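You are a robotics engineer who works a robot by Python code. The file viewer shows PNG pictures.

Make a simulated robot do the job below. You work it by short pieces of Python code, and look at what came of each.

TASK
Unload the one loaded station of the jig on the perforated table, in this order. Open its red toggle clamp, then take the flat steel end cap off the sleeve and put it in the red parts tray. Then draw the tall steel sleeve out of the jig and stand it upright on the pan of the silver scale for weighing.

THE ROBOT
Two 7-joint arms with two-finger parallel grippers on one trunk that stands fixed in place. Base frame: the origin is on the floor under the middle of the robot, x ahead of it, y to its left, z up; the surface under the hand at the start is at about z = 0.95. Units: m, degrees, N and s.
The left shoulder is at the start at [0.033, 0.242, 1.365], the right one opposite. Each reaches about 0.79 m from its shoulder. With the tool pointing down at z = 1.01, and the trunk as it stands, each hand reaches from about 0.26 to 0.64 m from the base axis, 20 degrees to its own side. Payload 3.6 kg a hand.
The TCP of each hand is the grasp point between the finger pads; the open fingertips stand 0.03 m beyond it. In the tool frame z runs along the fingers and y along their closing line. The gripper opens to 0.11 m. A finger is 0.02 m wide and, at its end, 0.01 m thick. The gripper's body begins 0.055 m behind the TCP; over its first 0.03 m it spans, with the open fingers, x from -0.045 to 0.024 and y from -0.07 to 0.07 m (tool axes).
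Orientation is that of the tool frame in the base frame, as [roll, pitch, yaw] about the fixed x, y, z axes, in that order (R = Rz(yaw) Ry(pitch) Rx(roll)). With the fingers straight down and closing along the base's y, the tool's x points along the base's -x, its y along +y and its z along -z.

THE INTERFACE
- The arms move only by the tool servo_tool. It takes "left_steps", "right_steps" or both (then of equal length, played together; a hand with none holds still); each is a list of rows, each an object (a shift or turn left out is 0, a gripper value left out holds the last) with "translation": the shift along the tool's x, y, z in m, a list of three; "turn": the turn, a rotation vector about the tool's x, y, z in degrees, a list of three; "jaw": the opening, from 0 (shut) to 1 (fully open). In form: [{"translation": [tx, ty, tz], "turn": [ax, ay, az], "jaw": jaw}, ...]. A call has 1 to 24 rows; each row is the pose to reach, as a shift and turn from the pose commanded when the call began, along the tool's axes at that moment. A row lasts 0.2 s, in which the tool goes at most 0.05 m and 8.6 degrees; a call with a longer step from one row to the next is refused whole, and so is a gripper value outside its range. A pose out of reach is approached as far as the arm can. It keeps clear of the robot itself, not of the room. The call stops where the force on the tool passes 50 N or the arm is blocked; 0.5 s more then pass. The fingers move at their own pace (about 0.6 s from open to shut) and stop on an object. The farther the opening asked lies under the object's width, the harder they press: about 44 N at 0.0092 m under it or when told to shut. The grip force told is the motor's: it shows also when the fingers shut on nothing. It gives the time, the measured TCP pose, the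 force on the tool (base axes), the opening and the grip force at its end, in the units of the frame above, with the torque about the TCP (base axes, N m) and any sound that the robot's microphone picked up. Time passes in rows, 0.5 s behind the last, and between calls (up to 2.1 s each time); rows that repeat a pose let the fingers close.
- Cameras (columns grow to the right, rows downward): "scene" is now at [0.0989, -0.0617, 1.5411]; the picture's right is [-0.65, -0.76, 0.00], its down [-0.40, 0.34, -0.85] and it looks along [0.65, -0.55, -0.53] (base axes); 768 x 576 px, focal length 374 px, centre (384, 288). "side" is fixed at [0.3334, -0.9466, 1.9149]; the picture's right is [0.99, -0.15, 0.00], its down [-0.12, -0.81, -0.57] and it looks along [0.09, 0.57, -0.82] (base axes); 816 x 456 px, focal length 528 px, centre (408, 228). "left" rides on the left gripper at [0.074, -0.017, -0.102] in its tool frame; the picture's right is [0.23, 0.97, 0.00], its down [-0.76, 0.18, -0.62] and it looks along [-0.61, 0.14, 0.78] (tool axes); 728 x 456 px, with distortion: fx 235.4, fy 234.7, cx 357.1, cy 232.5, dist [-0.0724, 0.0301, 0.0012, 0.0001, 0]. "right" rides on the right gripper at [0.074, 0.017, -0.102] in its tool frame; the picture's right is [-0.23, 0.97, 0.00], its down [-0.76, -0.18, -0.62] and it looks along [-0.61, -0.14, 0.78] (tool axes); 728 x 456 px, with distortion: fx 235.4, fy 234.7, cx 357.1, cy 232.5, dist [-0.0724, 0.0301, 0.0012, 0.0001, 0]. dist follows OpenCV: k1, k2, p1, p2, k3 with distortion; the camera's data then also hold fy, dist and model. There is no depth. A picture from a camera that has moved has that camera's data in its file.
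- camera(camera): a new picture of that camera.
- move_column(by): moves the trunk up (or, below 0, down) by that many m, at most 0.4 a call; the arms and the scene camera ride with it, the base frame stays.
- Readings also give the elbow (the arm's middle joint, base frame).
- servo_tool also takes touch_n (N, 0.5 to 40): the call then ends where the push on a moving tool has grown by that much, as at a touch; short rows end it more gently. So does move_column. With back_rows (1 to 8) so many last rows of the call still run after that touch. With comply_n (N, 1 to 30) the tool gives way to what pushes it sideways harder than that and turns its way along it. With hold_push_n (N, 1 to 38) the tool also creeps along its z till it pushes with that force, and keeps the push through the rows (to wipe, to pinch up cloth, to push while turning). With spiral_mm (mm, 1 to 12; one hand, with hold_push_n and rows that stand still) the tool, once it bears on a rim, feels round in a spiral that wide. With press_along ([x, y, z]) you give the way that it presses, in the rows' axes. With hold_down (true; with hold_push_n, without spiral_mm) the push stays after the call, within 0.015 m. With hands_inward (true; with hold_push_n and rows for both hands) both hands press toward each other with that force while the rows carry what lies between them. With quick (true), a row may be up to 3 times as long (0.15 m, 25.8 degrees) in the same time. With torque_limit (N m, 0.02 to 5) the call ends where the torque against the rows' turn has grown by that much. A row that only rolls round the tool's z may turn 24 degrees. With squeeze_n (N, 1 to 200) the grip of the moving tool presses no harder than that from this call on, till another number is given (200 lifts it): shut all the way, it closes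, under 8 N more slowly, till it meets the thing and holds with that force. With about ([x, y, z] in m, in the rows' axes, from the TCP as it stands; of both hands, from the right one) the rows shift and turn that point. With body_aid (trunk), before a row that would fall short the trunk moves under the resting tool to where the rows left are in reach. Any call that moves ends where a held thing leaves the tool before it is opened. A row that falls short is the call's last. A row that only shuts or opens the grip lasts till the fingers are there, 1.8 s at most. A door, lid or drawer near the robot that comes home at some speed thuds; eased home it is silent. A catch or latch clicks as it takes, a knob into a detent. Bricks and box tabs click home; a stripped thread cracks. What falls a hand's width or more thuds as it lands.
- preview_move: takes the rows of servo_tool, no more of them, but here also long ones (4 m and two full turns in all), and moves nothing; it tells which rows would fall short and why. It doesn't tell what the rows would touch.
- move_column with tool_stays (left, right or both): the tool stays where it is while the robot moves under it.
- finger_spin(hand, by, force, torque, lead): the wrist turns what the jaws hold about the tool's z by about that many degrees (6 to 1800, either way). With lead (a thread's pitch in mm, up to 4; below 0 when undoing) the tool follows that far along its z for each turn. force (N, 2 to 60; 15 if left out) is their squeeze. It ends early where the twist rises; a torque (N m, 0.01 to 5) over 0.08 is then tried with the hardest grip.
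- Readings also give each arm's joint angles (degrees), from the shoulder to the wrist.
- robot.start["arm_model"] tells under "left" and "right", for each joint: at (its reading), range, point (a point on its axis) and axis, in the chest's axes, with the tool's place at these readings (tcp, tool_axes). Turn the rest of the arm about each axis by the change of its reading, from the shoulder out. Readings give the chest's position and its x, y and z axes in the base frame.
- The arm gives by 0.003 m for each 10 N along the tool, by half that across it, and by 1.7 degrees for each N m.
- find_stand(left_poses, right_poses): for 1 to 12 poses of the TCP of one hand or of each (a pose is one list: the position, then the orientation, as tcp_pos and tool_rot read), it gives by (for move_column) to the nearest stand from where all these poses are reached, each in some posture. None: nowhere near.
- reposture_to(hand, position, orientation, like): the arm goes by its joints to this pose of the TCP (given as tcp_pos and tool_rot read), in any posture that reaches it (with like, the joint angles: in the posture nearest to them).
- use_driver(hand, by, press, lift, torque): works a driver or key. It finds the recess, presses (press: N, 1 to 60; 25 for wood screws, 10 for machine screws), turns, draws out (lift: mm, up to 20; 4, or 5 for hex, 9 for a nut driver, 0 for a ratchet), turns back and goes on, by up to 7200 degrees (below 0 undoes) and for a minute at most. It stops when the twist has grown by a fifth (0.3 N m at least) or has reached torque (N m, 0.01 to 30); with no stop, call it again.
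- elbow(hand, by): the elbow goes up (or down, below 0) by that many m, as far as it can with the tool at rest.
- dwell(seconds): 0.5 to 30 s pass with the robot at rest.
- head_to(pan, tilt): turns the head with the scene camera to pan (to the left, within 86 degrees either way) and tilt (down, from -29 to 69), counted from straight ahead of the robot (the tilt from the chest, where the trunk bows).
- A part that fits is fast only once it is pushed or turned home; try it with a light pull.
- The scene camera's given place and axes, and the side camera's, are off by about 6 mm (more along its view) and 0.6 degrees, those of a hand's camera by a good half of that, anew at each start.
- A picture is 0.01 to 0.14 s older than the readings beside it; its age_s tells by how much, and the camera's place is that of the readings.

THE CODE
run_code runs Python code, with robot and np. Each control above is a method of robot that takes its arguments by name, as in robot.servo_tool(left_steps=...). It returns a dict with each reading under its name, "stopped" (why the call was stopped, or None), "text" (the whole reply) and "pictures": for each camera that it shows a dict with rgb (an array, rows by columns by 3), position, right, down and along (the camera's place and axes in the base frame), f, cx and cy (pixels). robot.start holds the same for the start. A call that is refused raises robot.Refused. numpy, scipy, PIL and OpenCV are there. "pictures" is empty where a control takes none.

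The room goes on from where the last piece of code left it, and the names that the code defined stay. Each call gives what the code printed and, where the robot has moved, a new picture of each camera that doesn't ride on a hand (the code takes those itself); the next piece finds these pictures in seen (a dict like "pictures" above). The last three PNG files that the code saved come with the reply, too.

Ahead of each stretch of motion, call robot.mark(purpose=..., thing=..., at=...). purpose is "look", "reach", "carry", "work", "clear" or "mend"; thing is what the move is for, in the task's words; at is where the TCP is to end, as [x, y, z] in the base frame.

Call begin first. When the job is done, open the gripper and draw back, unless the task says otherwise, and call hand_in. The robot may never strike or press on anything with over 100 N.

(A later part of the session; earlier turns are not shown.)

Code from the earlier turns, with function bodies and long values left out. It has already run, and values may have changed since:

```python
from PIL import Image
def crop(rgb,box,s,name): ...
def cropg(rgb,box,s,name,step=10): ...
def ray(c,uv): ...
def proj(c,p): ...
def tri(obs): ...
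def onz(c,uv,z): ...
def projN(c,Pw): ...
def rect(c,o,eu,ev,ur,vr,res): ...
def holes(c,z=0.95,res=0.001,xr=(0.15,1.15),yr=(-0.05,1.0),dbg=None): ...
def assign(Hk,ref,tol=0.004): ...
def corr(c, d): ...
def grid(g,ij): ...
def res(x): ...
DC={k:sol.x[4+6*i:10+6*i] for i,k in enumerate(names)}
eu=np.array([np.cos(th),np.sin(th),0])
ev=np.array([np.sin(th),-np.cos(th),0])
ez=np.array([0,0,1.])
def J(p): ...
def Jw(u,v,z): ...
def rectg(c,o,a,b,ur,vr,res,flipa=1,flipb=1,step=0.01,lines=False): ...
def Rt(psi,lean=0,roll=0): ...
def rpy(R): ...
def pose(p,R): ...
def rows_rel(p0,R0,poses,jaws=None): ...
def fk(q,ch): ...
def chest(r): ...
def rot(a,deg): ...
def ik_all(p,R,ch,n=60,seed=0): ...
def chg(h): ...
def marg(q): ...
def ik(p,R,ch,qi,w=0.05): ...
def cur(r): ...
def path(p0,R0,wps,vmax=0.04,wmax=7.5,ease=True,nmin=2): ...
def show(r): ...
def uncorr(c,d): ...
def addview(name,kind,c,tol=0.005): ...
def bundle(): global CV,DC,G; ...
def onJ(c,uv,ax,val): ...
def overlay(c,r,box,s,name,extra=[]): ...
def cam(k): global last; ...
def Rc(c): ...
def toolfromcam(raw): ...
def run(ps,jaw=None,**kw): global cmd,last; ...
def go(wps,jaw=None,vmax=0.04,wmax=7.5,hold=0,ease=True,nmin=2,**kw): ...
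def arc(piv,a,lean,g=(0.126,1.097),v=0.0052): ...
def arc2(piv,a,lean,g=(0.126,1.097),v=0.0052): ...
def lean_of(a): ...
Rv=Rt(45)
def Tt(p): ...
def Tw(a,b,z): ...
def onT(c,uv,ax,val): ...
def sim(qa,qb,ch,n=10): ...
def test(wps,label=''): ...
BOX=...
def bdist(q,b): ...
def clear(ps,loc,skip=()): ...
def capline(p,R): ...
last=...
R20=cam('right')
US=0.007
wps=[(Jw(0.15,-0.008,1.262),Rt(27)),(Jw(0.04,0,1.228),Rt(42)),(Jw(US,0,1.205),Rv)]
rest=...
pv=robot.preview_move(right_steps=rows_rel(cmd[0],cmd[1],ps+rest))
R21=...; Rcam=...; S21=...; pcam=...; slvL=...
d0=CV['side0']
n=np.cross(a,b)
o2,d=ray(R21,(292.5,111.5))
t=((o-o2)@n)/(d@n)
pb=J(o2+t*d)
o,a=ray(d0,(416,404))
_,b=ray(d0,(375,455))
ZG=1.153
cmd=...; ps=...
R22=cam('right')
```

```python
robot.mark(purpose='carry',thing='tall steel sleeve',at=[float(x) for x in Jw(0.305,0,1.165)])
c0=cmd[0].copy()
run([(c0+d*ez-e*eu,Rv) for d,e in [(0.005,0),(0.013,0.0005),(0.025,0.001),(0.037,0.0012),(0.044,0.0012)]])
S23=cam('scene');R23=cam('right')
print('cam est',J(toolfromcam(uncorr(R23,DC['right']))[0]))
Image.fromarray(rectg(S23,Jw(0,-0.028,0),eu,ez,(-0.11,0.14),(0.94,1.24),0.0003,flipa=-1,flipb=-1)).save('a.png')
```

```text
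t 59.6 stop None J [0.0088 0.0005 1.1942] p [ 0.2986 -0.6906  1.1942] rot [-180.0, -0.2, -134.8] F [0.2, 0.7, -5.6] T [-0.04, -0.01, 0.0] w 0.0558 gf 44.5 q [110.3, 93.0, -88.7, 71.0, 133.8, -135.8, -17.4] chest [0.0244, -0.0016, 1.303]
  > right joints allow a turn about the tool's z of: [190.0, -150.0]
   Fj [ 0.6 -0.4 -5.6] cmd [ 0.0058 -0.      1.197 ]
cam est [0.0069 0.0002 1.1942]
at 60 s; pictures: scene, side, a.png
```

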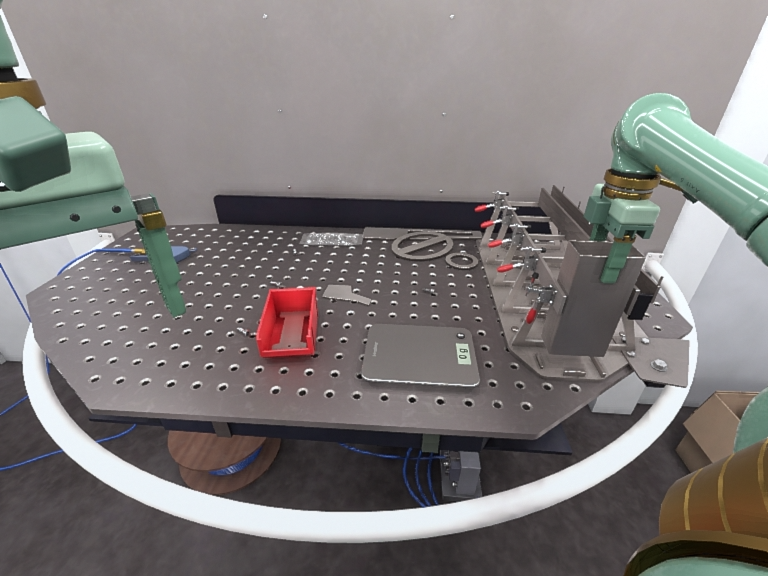

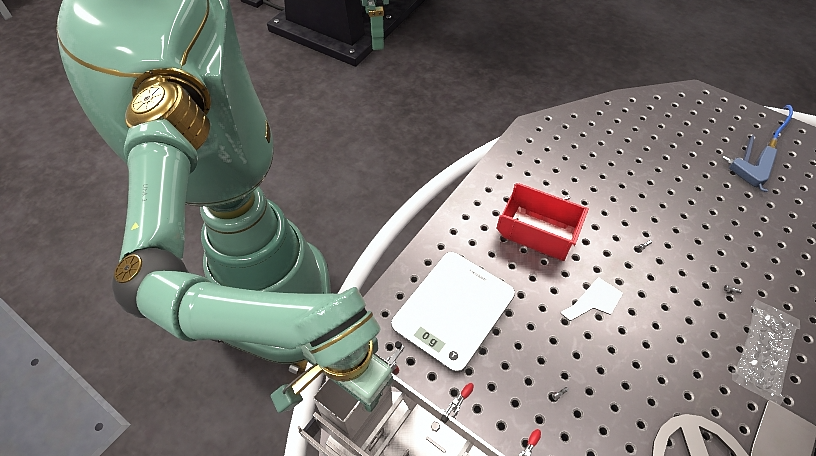

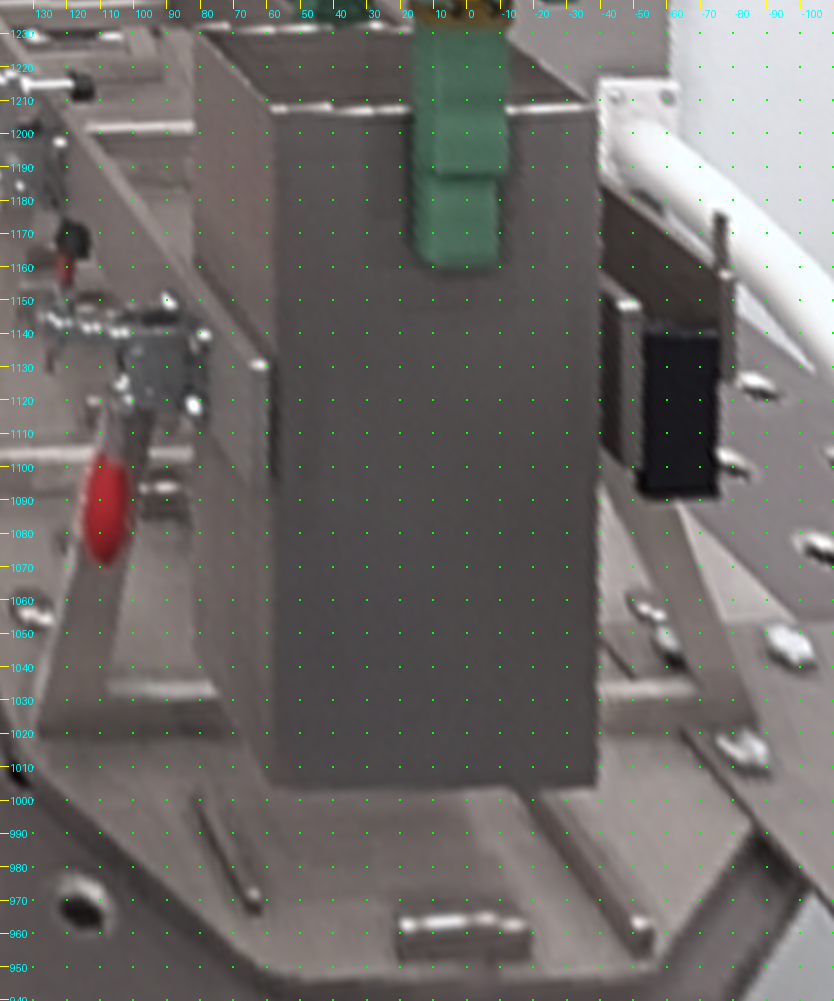

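```python
cmd=(Jw(0.0078,0.0003,1.1942),Rt(45.1,-0.1))
slvP=[(x,y,z) for x in (-.0495,0,.0495) for y in (-.028,.028) for z in np.linspace(-0.013,0.1915,12)]
wps=[(Jw(0.0066,-0.03,1.194),Rv),(Jw(0.0075,-0.068,1.194),Rv),(Jw(0.05,-0.093,1.194),Rv),(Jw(0.14,-0.088,1.194),Rv),(Jw(0.245,-0.03,1.192),Rv),(Jw(0.297,-0.001,1.184),Rv),(Jw(0.304,0,1.173),Rv)]
ps=[(Jw(0.0072,-0.007,1.1942),Rv),(Jw(0.0066,-0.022,1.194),Rv),(Jw(0.0066,-0.043,1.194),Rv)]
ps+=path(ps[-1][0],Rv,wps[1:],vmax=0.034,ease=False)
ps.insert(-1,((ps[-2][0]*0.35+ps[-1][0]*0.65)+0.002*ez,Rv))
print([np.round(J(p[0]),3) for p in ps])
print(clear(ps[3:],slvP,skip=('sleeve','rail','rear','clamp')),[round(min(bdist(J(p+R@np.array(x)),BOX[k]) for p,R in ps[3:] for x in slvP),3) for k in ('rail','rear','clamp')])
pv=robot.preview_move(right_steps=rows_rel(cmd[0],cmd[1],ps+[(Jw(.304,0,1.155),Rv),(Jw(.304,0,1.24),Rv)]));print(len(ps),pv['text'])
if 'every row' in pv['text']:
    run(ps)
S24=cam('scene');R24=cam('right');D24=cam('side')
print('cam est',J(toolfromcam(uncorr(R24,DC['right']))[0]))
Image.fromarray(rectg(S24,Jw(0,-0.028,0),eu,ez,(0.17,0.42),(0.92,1.22),0.0003,flipa=-1,flipb=-1)).save('a.png')
cropg(D24['rgb'],(370,200,540,390),5,'b.png')
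```

```text
[array([ 0.007, -0.007,  1.194]), array([ 0.007, -0.022,  1.194]), array([ 0.007, -0.043,  1.194]), array([ 0.012, -0.072,  1.194]), array([ 0.042, -0.09 ,  1.194]), array([ 0.071, -0.098,  1.194]), array([ 0.106, -0.096,  1.194]), array([ 0.138, -0.089,  1.194]), array([ 0.167, -0.076,  1.194]), array([ 0.195, -0.06 ,  1.193]), array([ 0.224, -0.042,  1.193]), array([ 0.252, -0.026,  1.192]), array([ 0.283, -0.008,  1.188]), array([ 0.296, -0.003,  1.18 ]), array([0.304, 0.   , 1.173])]
{'clamp2': np.float64(0.1059), 'scale': np.float64(0.0095)} [np.float64(0.014), np.float64(0.012), np.float64(0.035)]
15 every row is in reach
t 63.6 stop None J [ 0.3029 -0.0026  1.1729] p [ 0.5049 -0.4809  1.1729] rot [179.9, 0.0, -134.8] F [-0.5, -0.2, -6.6] T [0.0, 0.01, 0.01] w 0.0558 gf 43.7 q [95.0, 60.7, -81.7, 70.4, 130.4, -123.4, 7.3] chest [0.0226, -0.0006, 1.3088]
  > right joints allow a turn about the tool's z of: [180.0, -200.0]
   Fj [-0.5 -0.2 -6.6] cmd [0.304 0.    1.173]
cam est [ 0.3015 -0.002   1.1733]
at 64 s; pictures: scene, side, a.png, b.png
```

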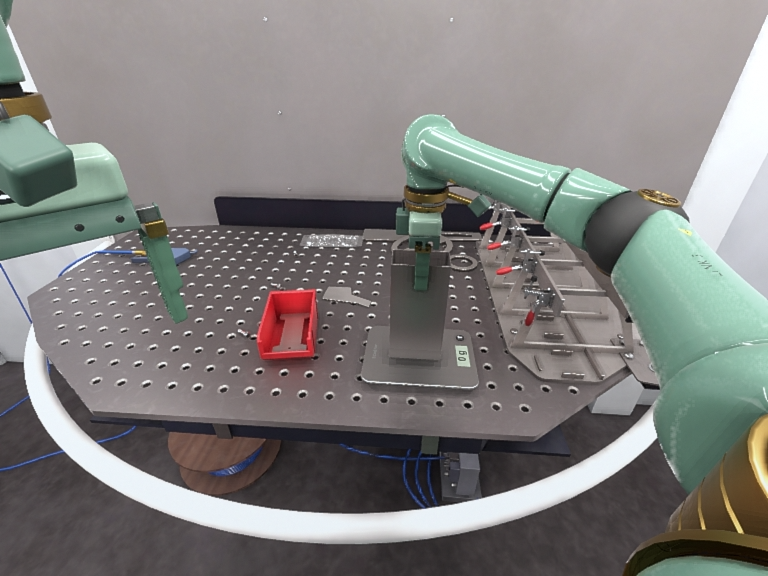

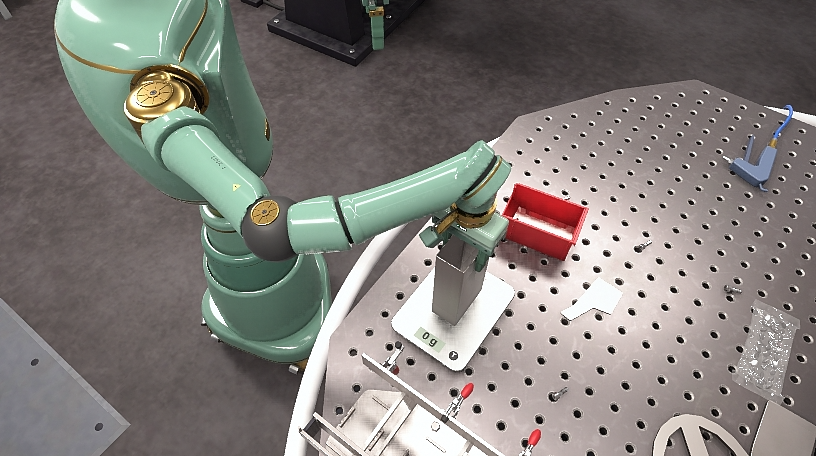

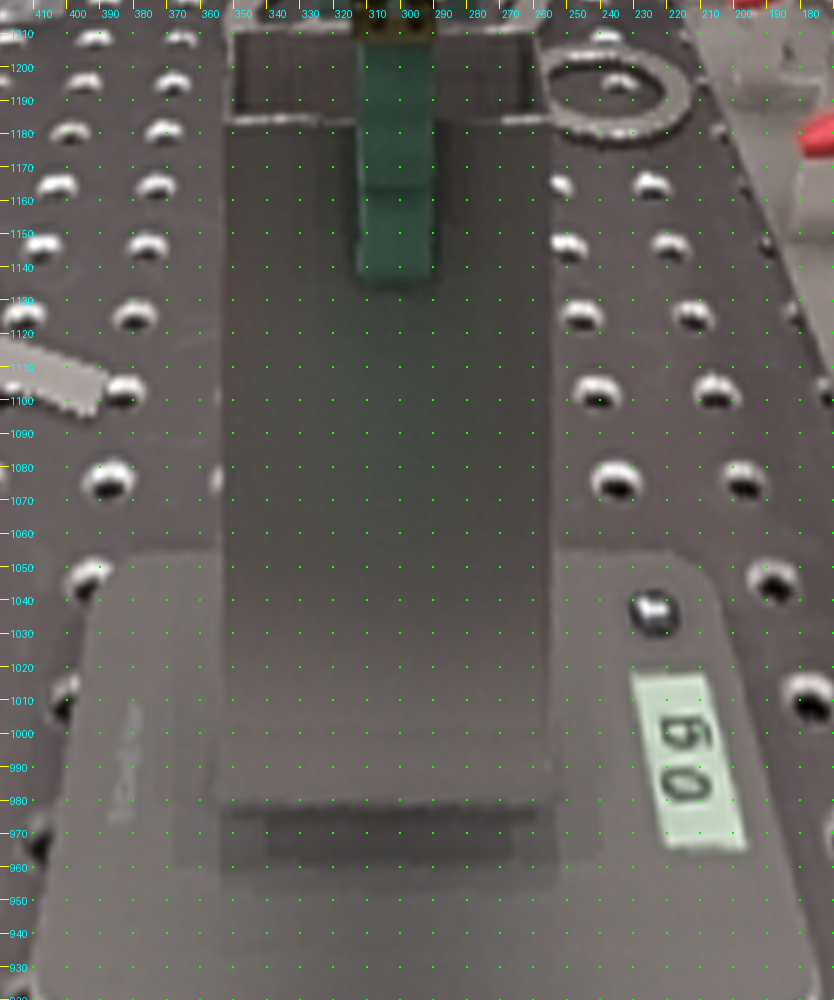

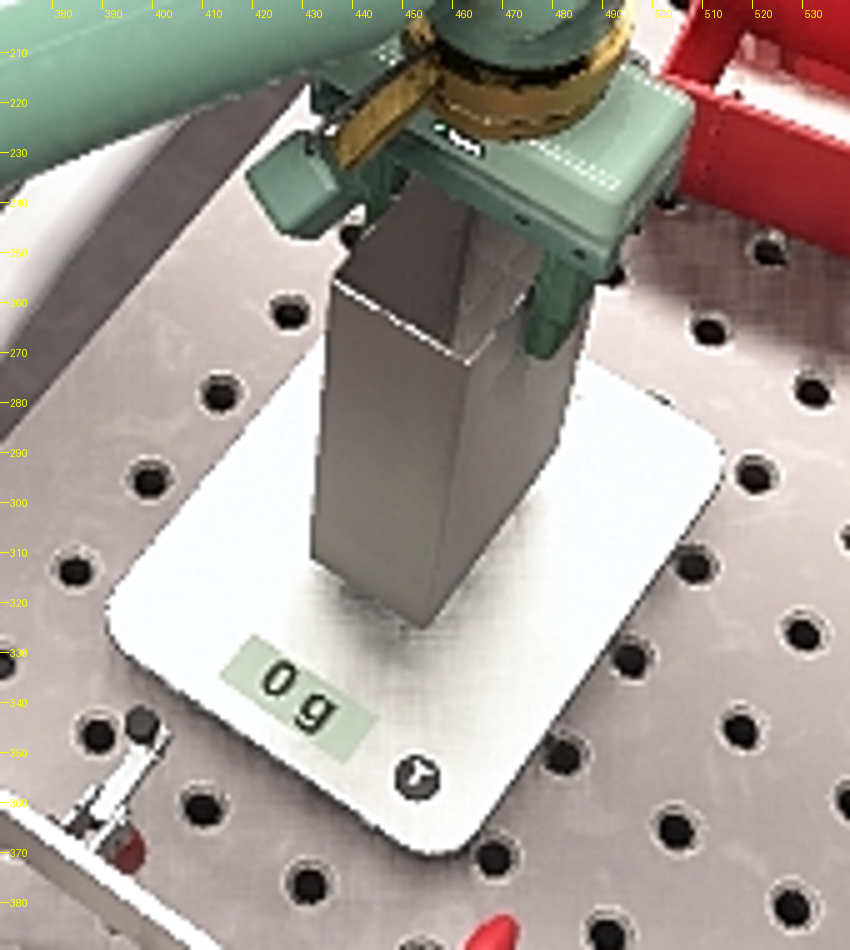

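```python
c0=cmd[0].copy()
run([(c0-d*ez+0.001*ev*min(1,d/0.006),Rv) for d in (0.004,0.0075,0.010,0.012,0.014,0.016,0.018,0.020,0.022)],touch_n=5)
D25=cam('side');S25=cam('scene')
cropg(D25['rgb'],(370,200,540,390),5,'b.png')
```

```text
t 65.7 stop stopped in row 8 (right hand): the force on the tool changed by as much as was asked; the commanded pose now lies on the row's line, as far along as the tool got J [0.3042 0.0008 1.1603] p [ 0.5082 -0.4824  1.1603] rot [180.0, -0.1, -134.8] F [-0.2, 0.6, -6.0] T [-0.03, 0.01, -0.01] w 0.0558 gf 44.3 q [93.3, 60.5, -81.2, 69.8, 128.6, -121.4, 5.6] chest [0.0223, -0.0005, 1.3087]
  > right joints allow a turn about the tool's z of: [180.0, -200.0]
  > stopped in row 8 (right hand): the force on the tool changed by as much as was asked; the commanded pose now lies on the row's line, as far along as the tool got
   Fj [ 0.3 -0.6 -6. ] cmd [0.3042 0.0008 1.1603]
at 66 s; pictures: scene, side, b.png
```

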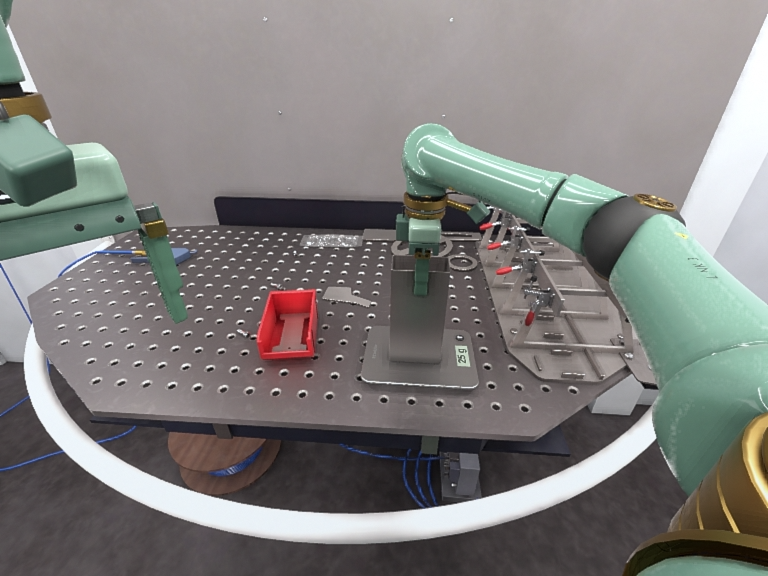

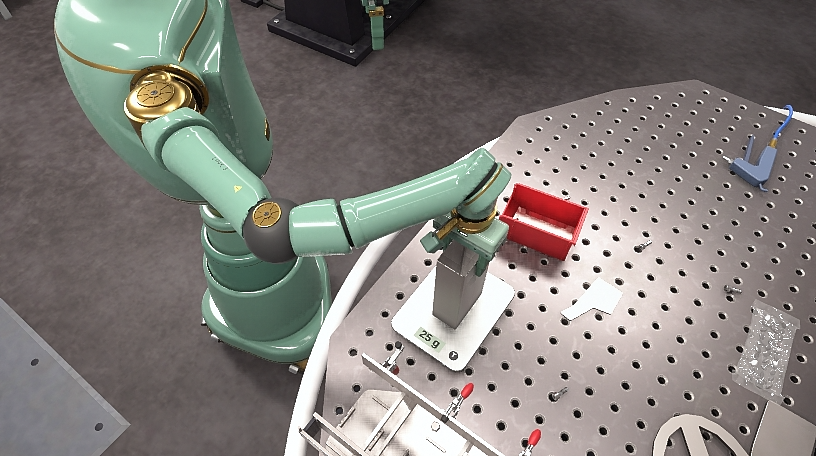

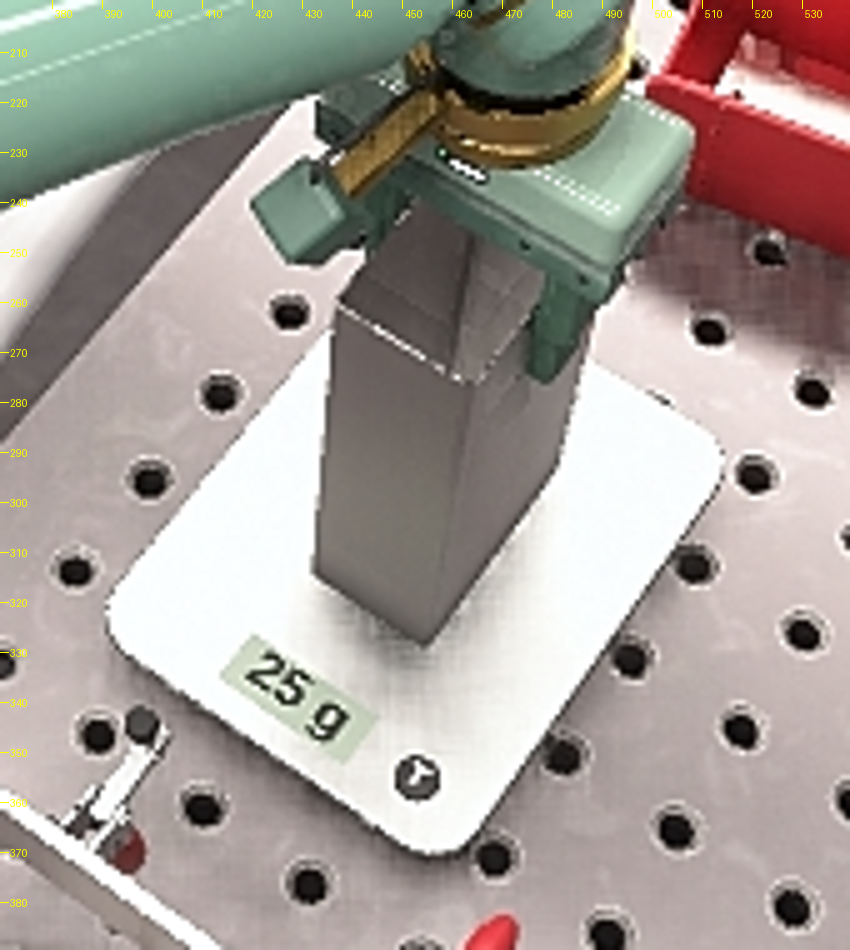

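```python
cmd=(Jw(0.3038,0.0,1.1603),Rv)
c1=cmd[0]-0.002*ez
endp=c1+0.13*ez-0.06*ev
ps=[(c1,Rv),(c1,Rv)]+path(c1,Rv,[(c1+0.075*ez,Rv),(endp,Rv)],vmax=0.035)
print([np.round(J(p[0]),3) for p in ps])
pv=robot.preview_move(right_steps=rows_rel(cmd[0],cmd[1],ps));print(pv['text'])
if 'every row' in pv['text']:
    robot.mark(purpose='clear',thing='tall steel sleeve',at=[float(x) for x in endp])
    run(ps,jaw=[0.0,0.85]+[1.0]*(len(ps)-2))
D26=cam('side');S26=cam('scene')
cropg(D26['rgb'],(350,170,600,400),4,'b.png',step=20)
cropg(S26['rgb'],(240,220,640,410),3,'a.png',step=20)
Image.fromarray(rectg(S26,Jw(0,0.005,0),eu,ez,(0.03,0.15),(1.03,1.19),0.00017,flipa=-1,flipb=-1)).save('c.png')
```

```text
[array([ 0.304, -0.   ,  1.158]), array([ 0.304, -0.   ,  1.158]), array([ 0.304, -0.   ,  1.18 ]), array([ 0.304, -0.   ,  1.219]), array([ 0.304, -0.006,  1.251]), array([ 0.304, -0.039,  1.277]), array([ 0.304, -0.06 ,  1.288])]
every row is in reach
t 68.6 stop None J [ 0.3053 -0.0582  1.2912] p [ 0.4674 -0.4398  1.2912] rot [179.9, -0.1, -134.8] F [-0.8, 0.0, -0.3] T [0.0, -0.01, 0.02] w 0.1096 gf 0.0 q [116.1, 61.2, -90.8, 79.2, 154.3, -143.8, 30.9] chest [0.0221, -0.0001, 1.3088]
  > right joints allow a turn about the tool's z of: [170.0, -220.0]
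   Fj [-0.6 -0.6 -0.3] cmd [ 0.3038 -0.06    1.2883]
at 69 s; pictures: scene, side, b.png, a.png, c.png
```

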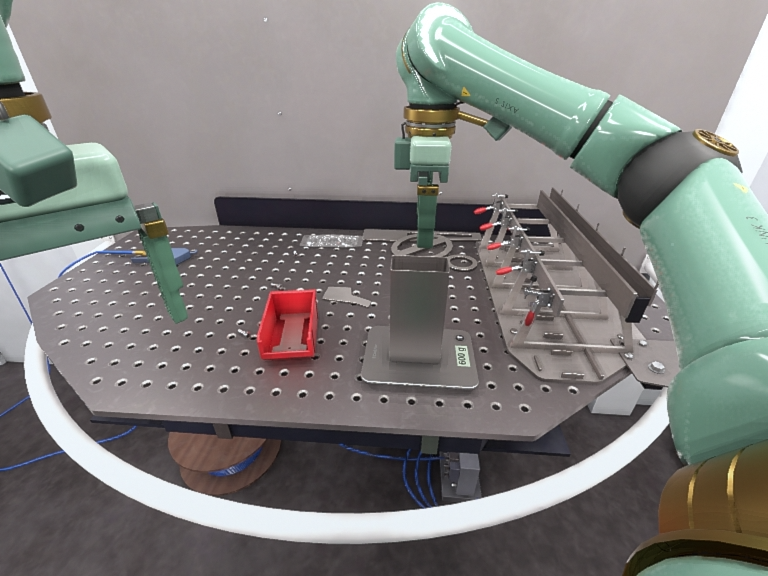

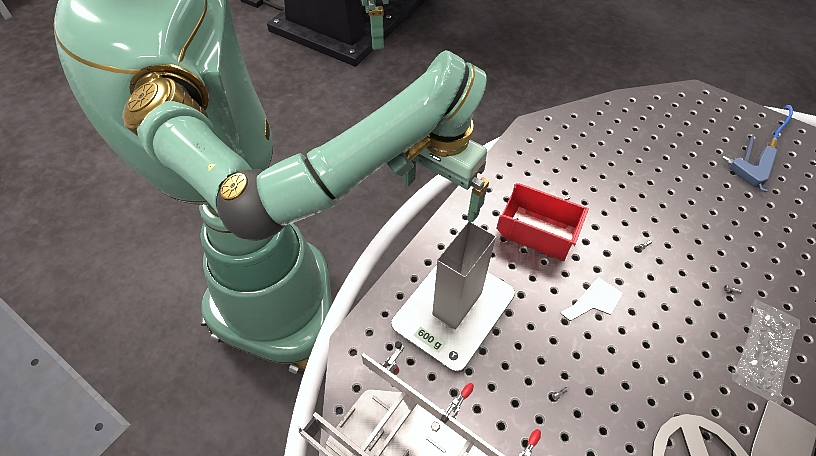

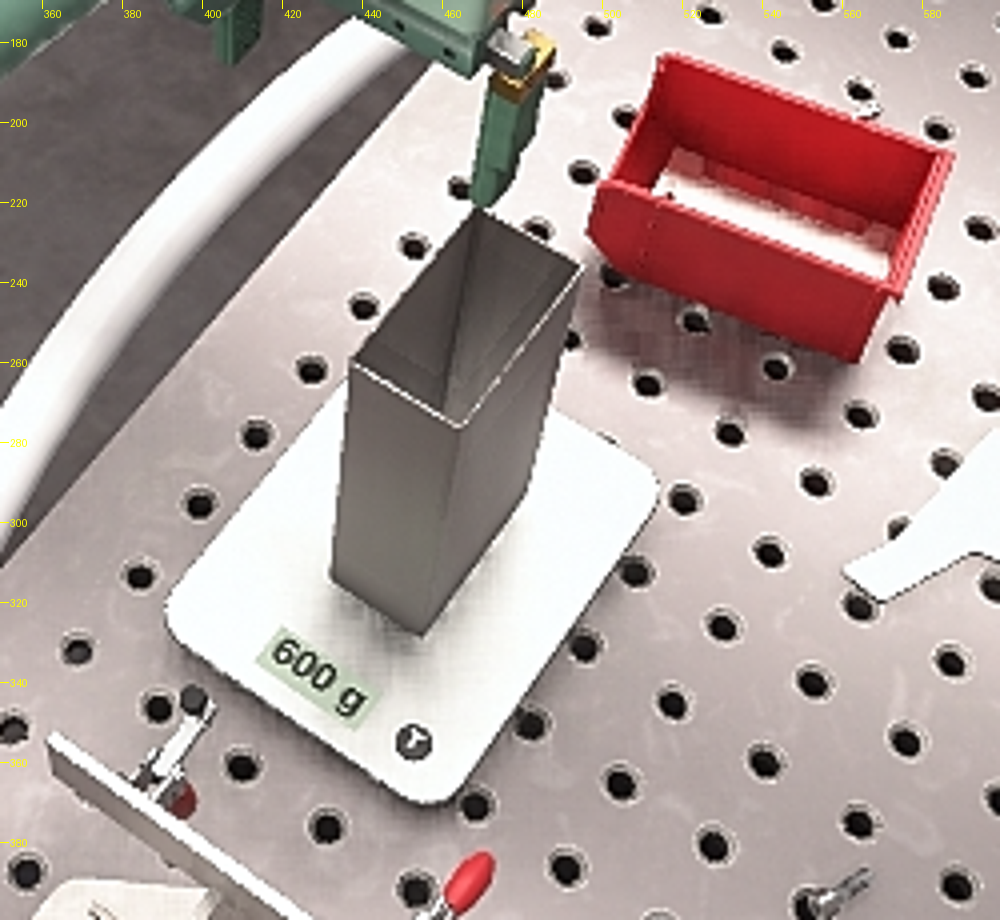

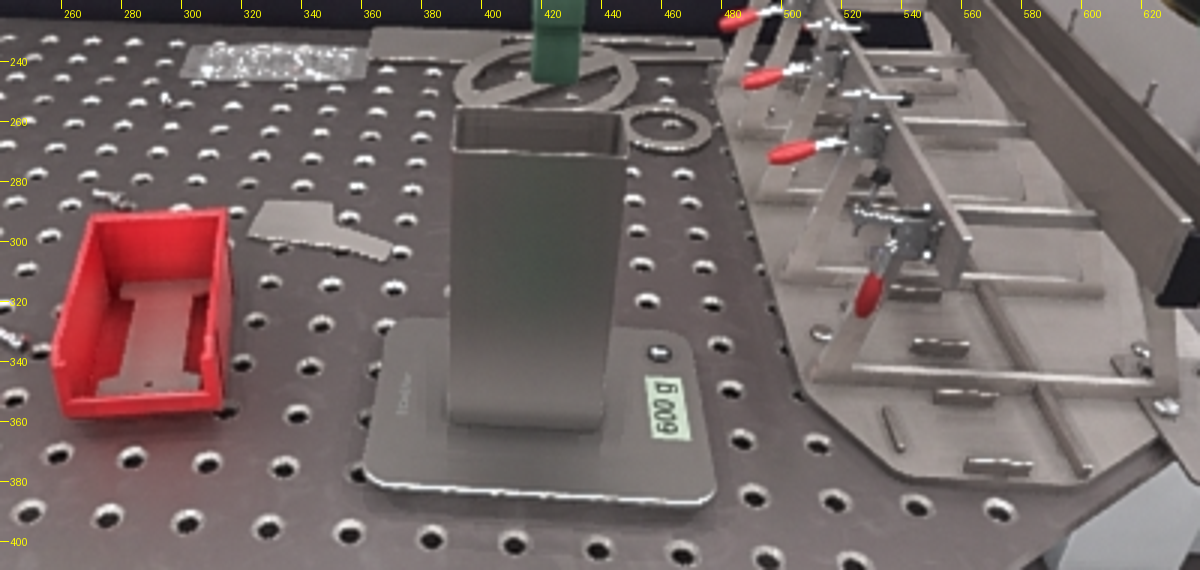

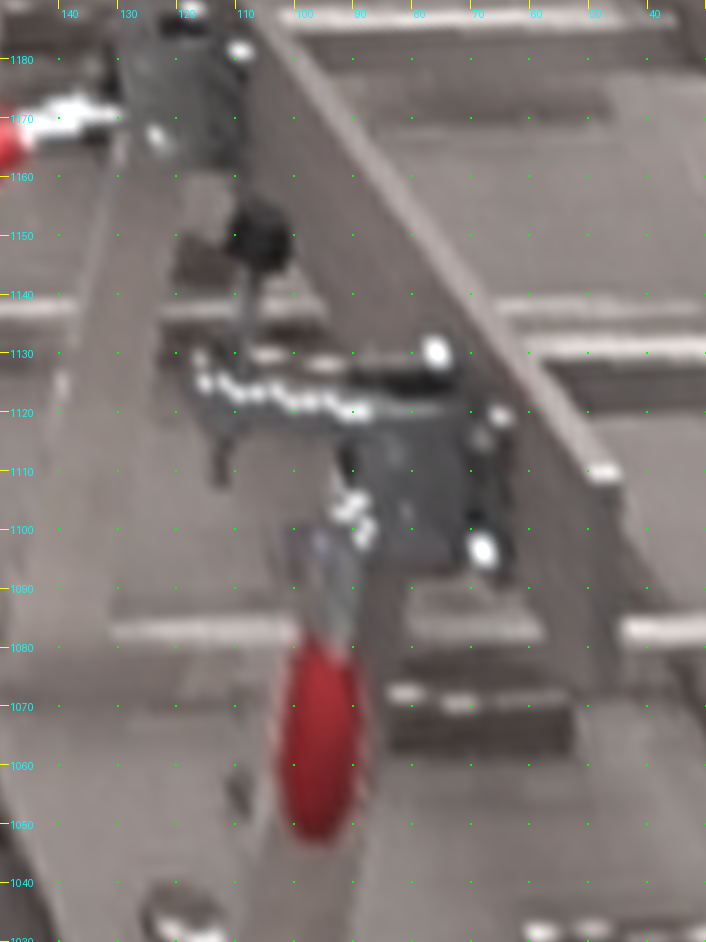

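Request:
hand_in()

```text
Handed in.
```

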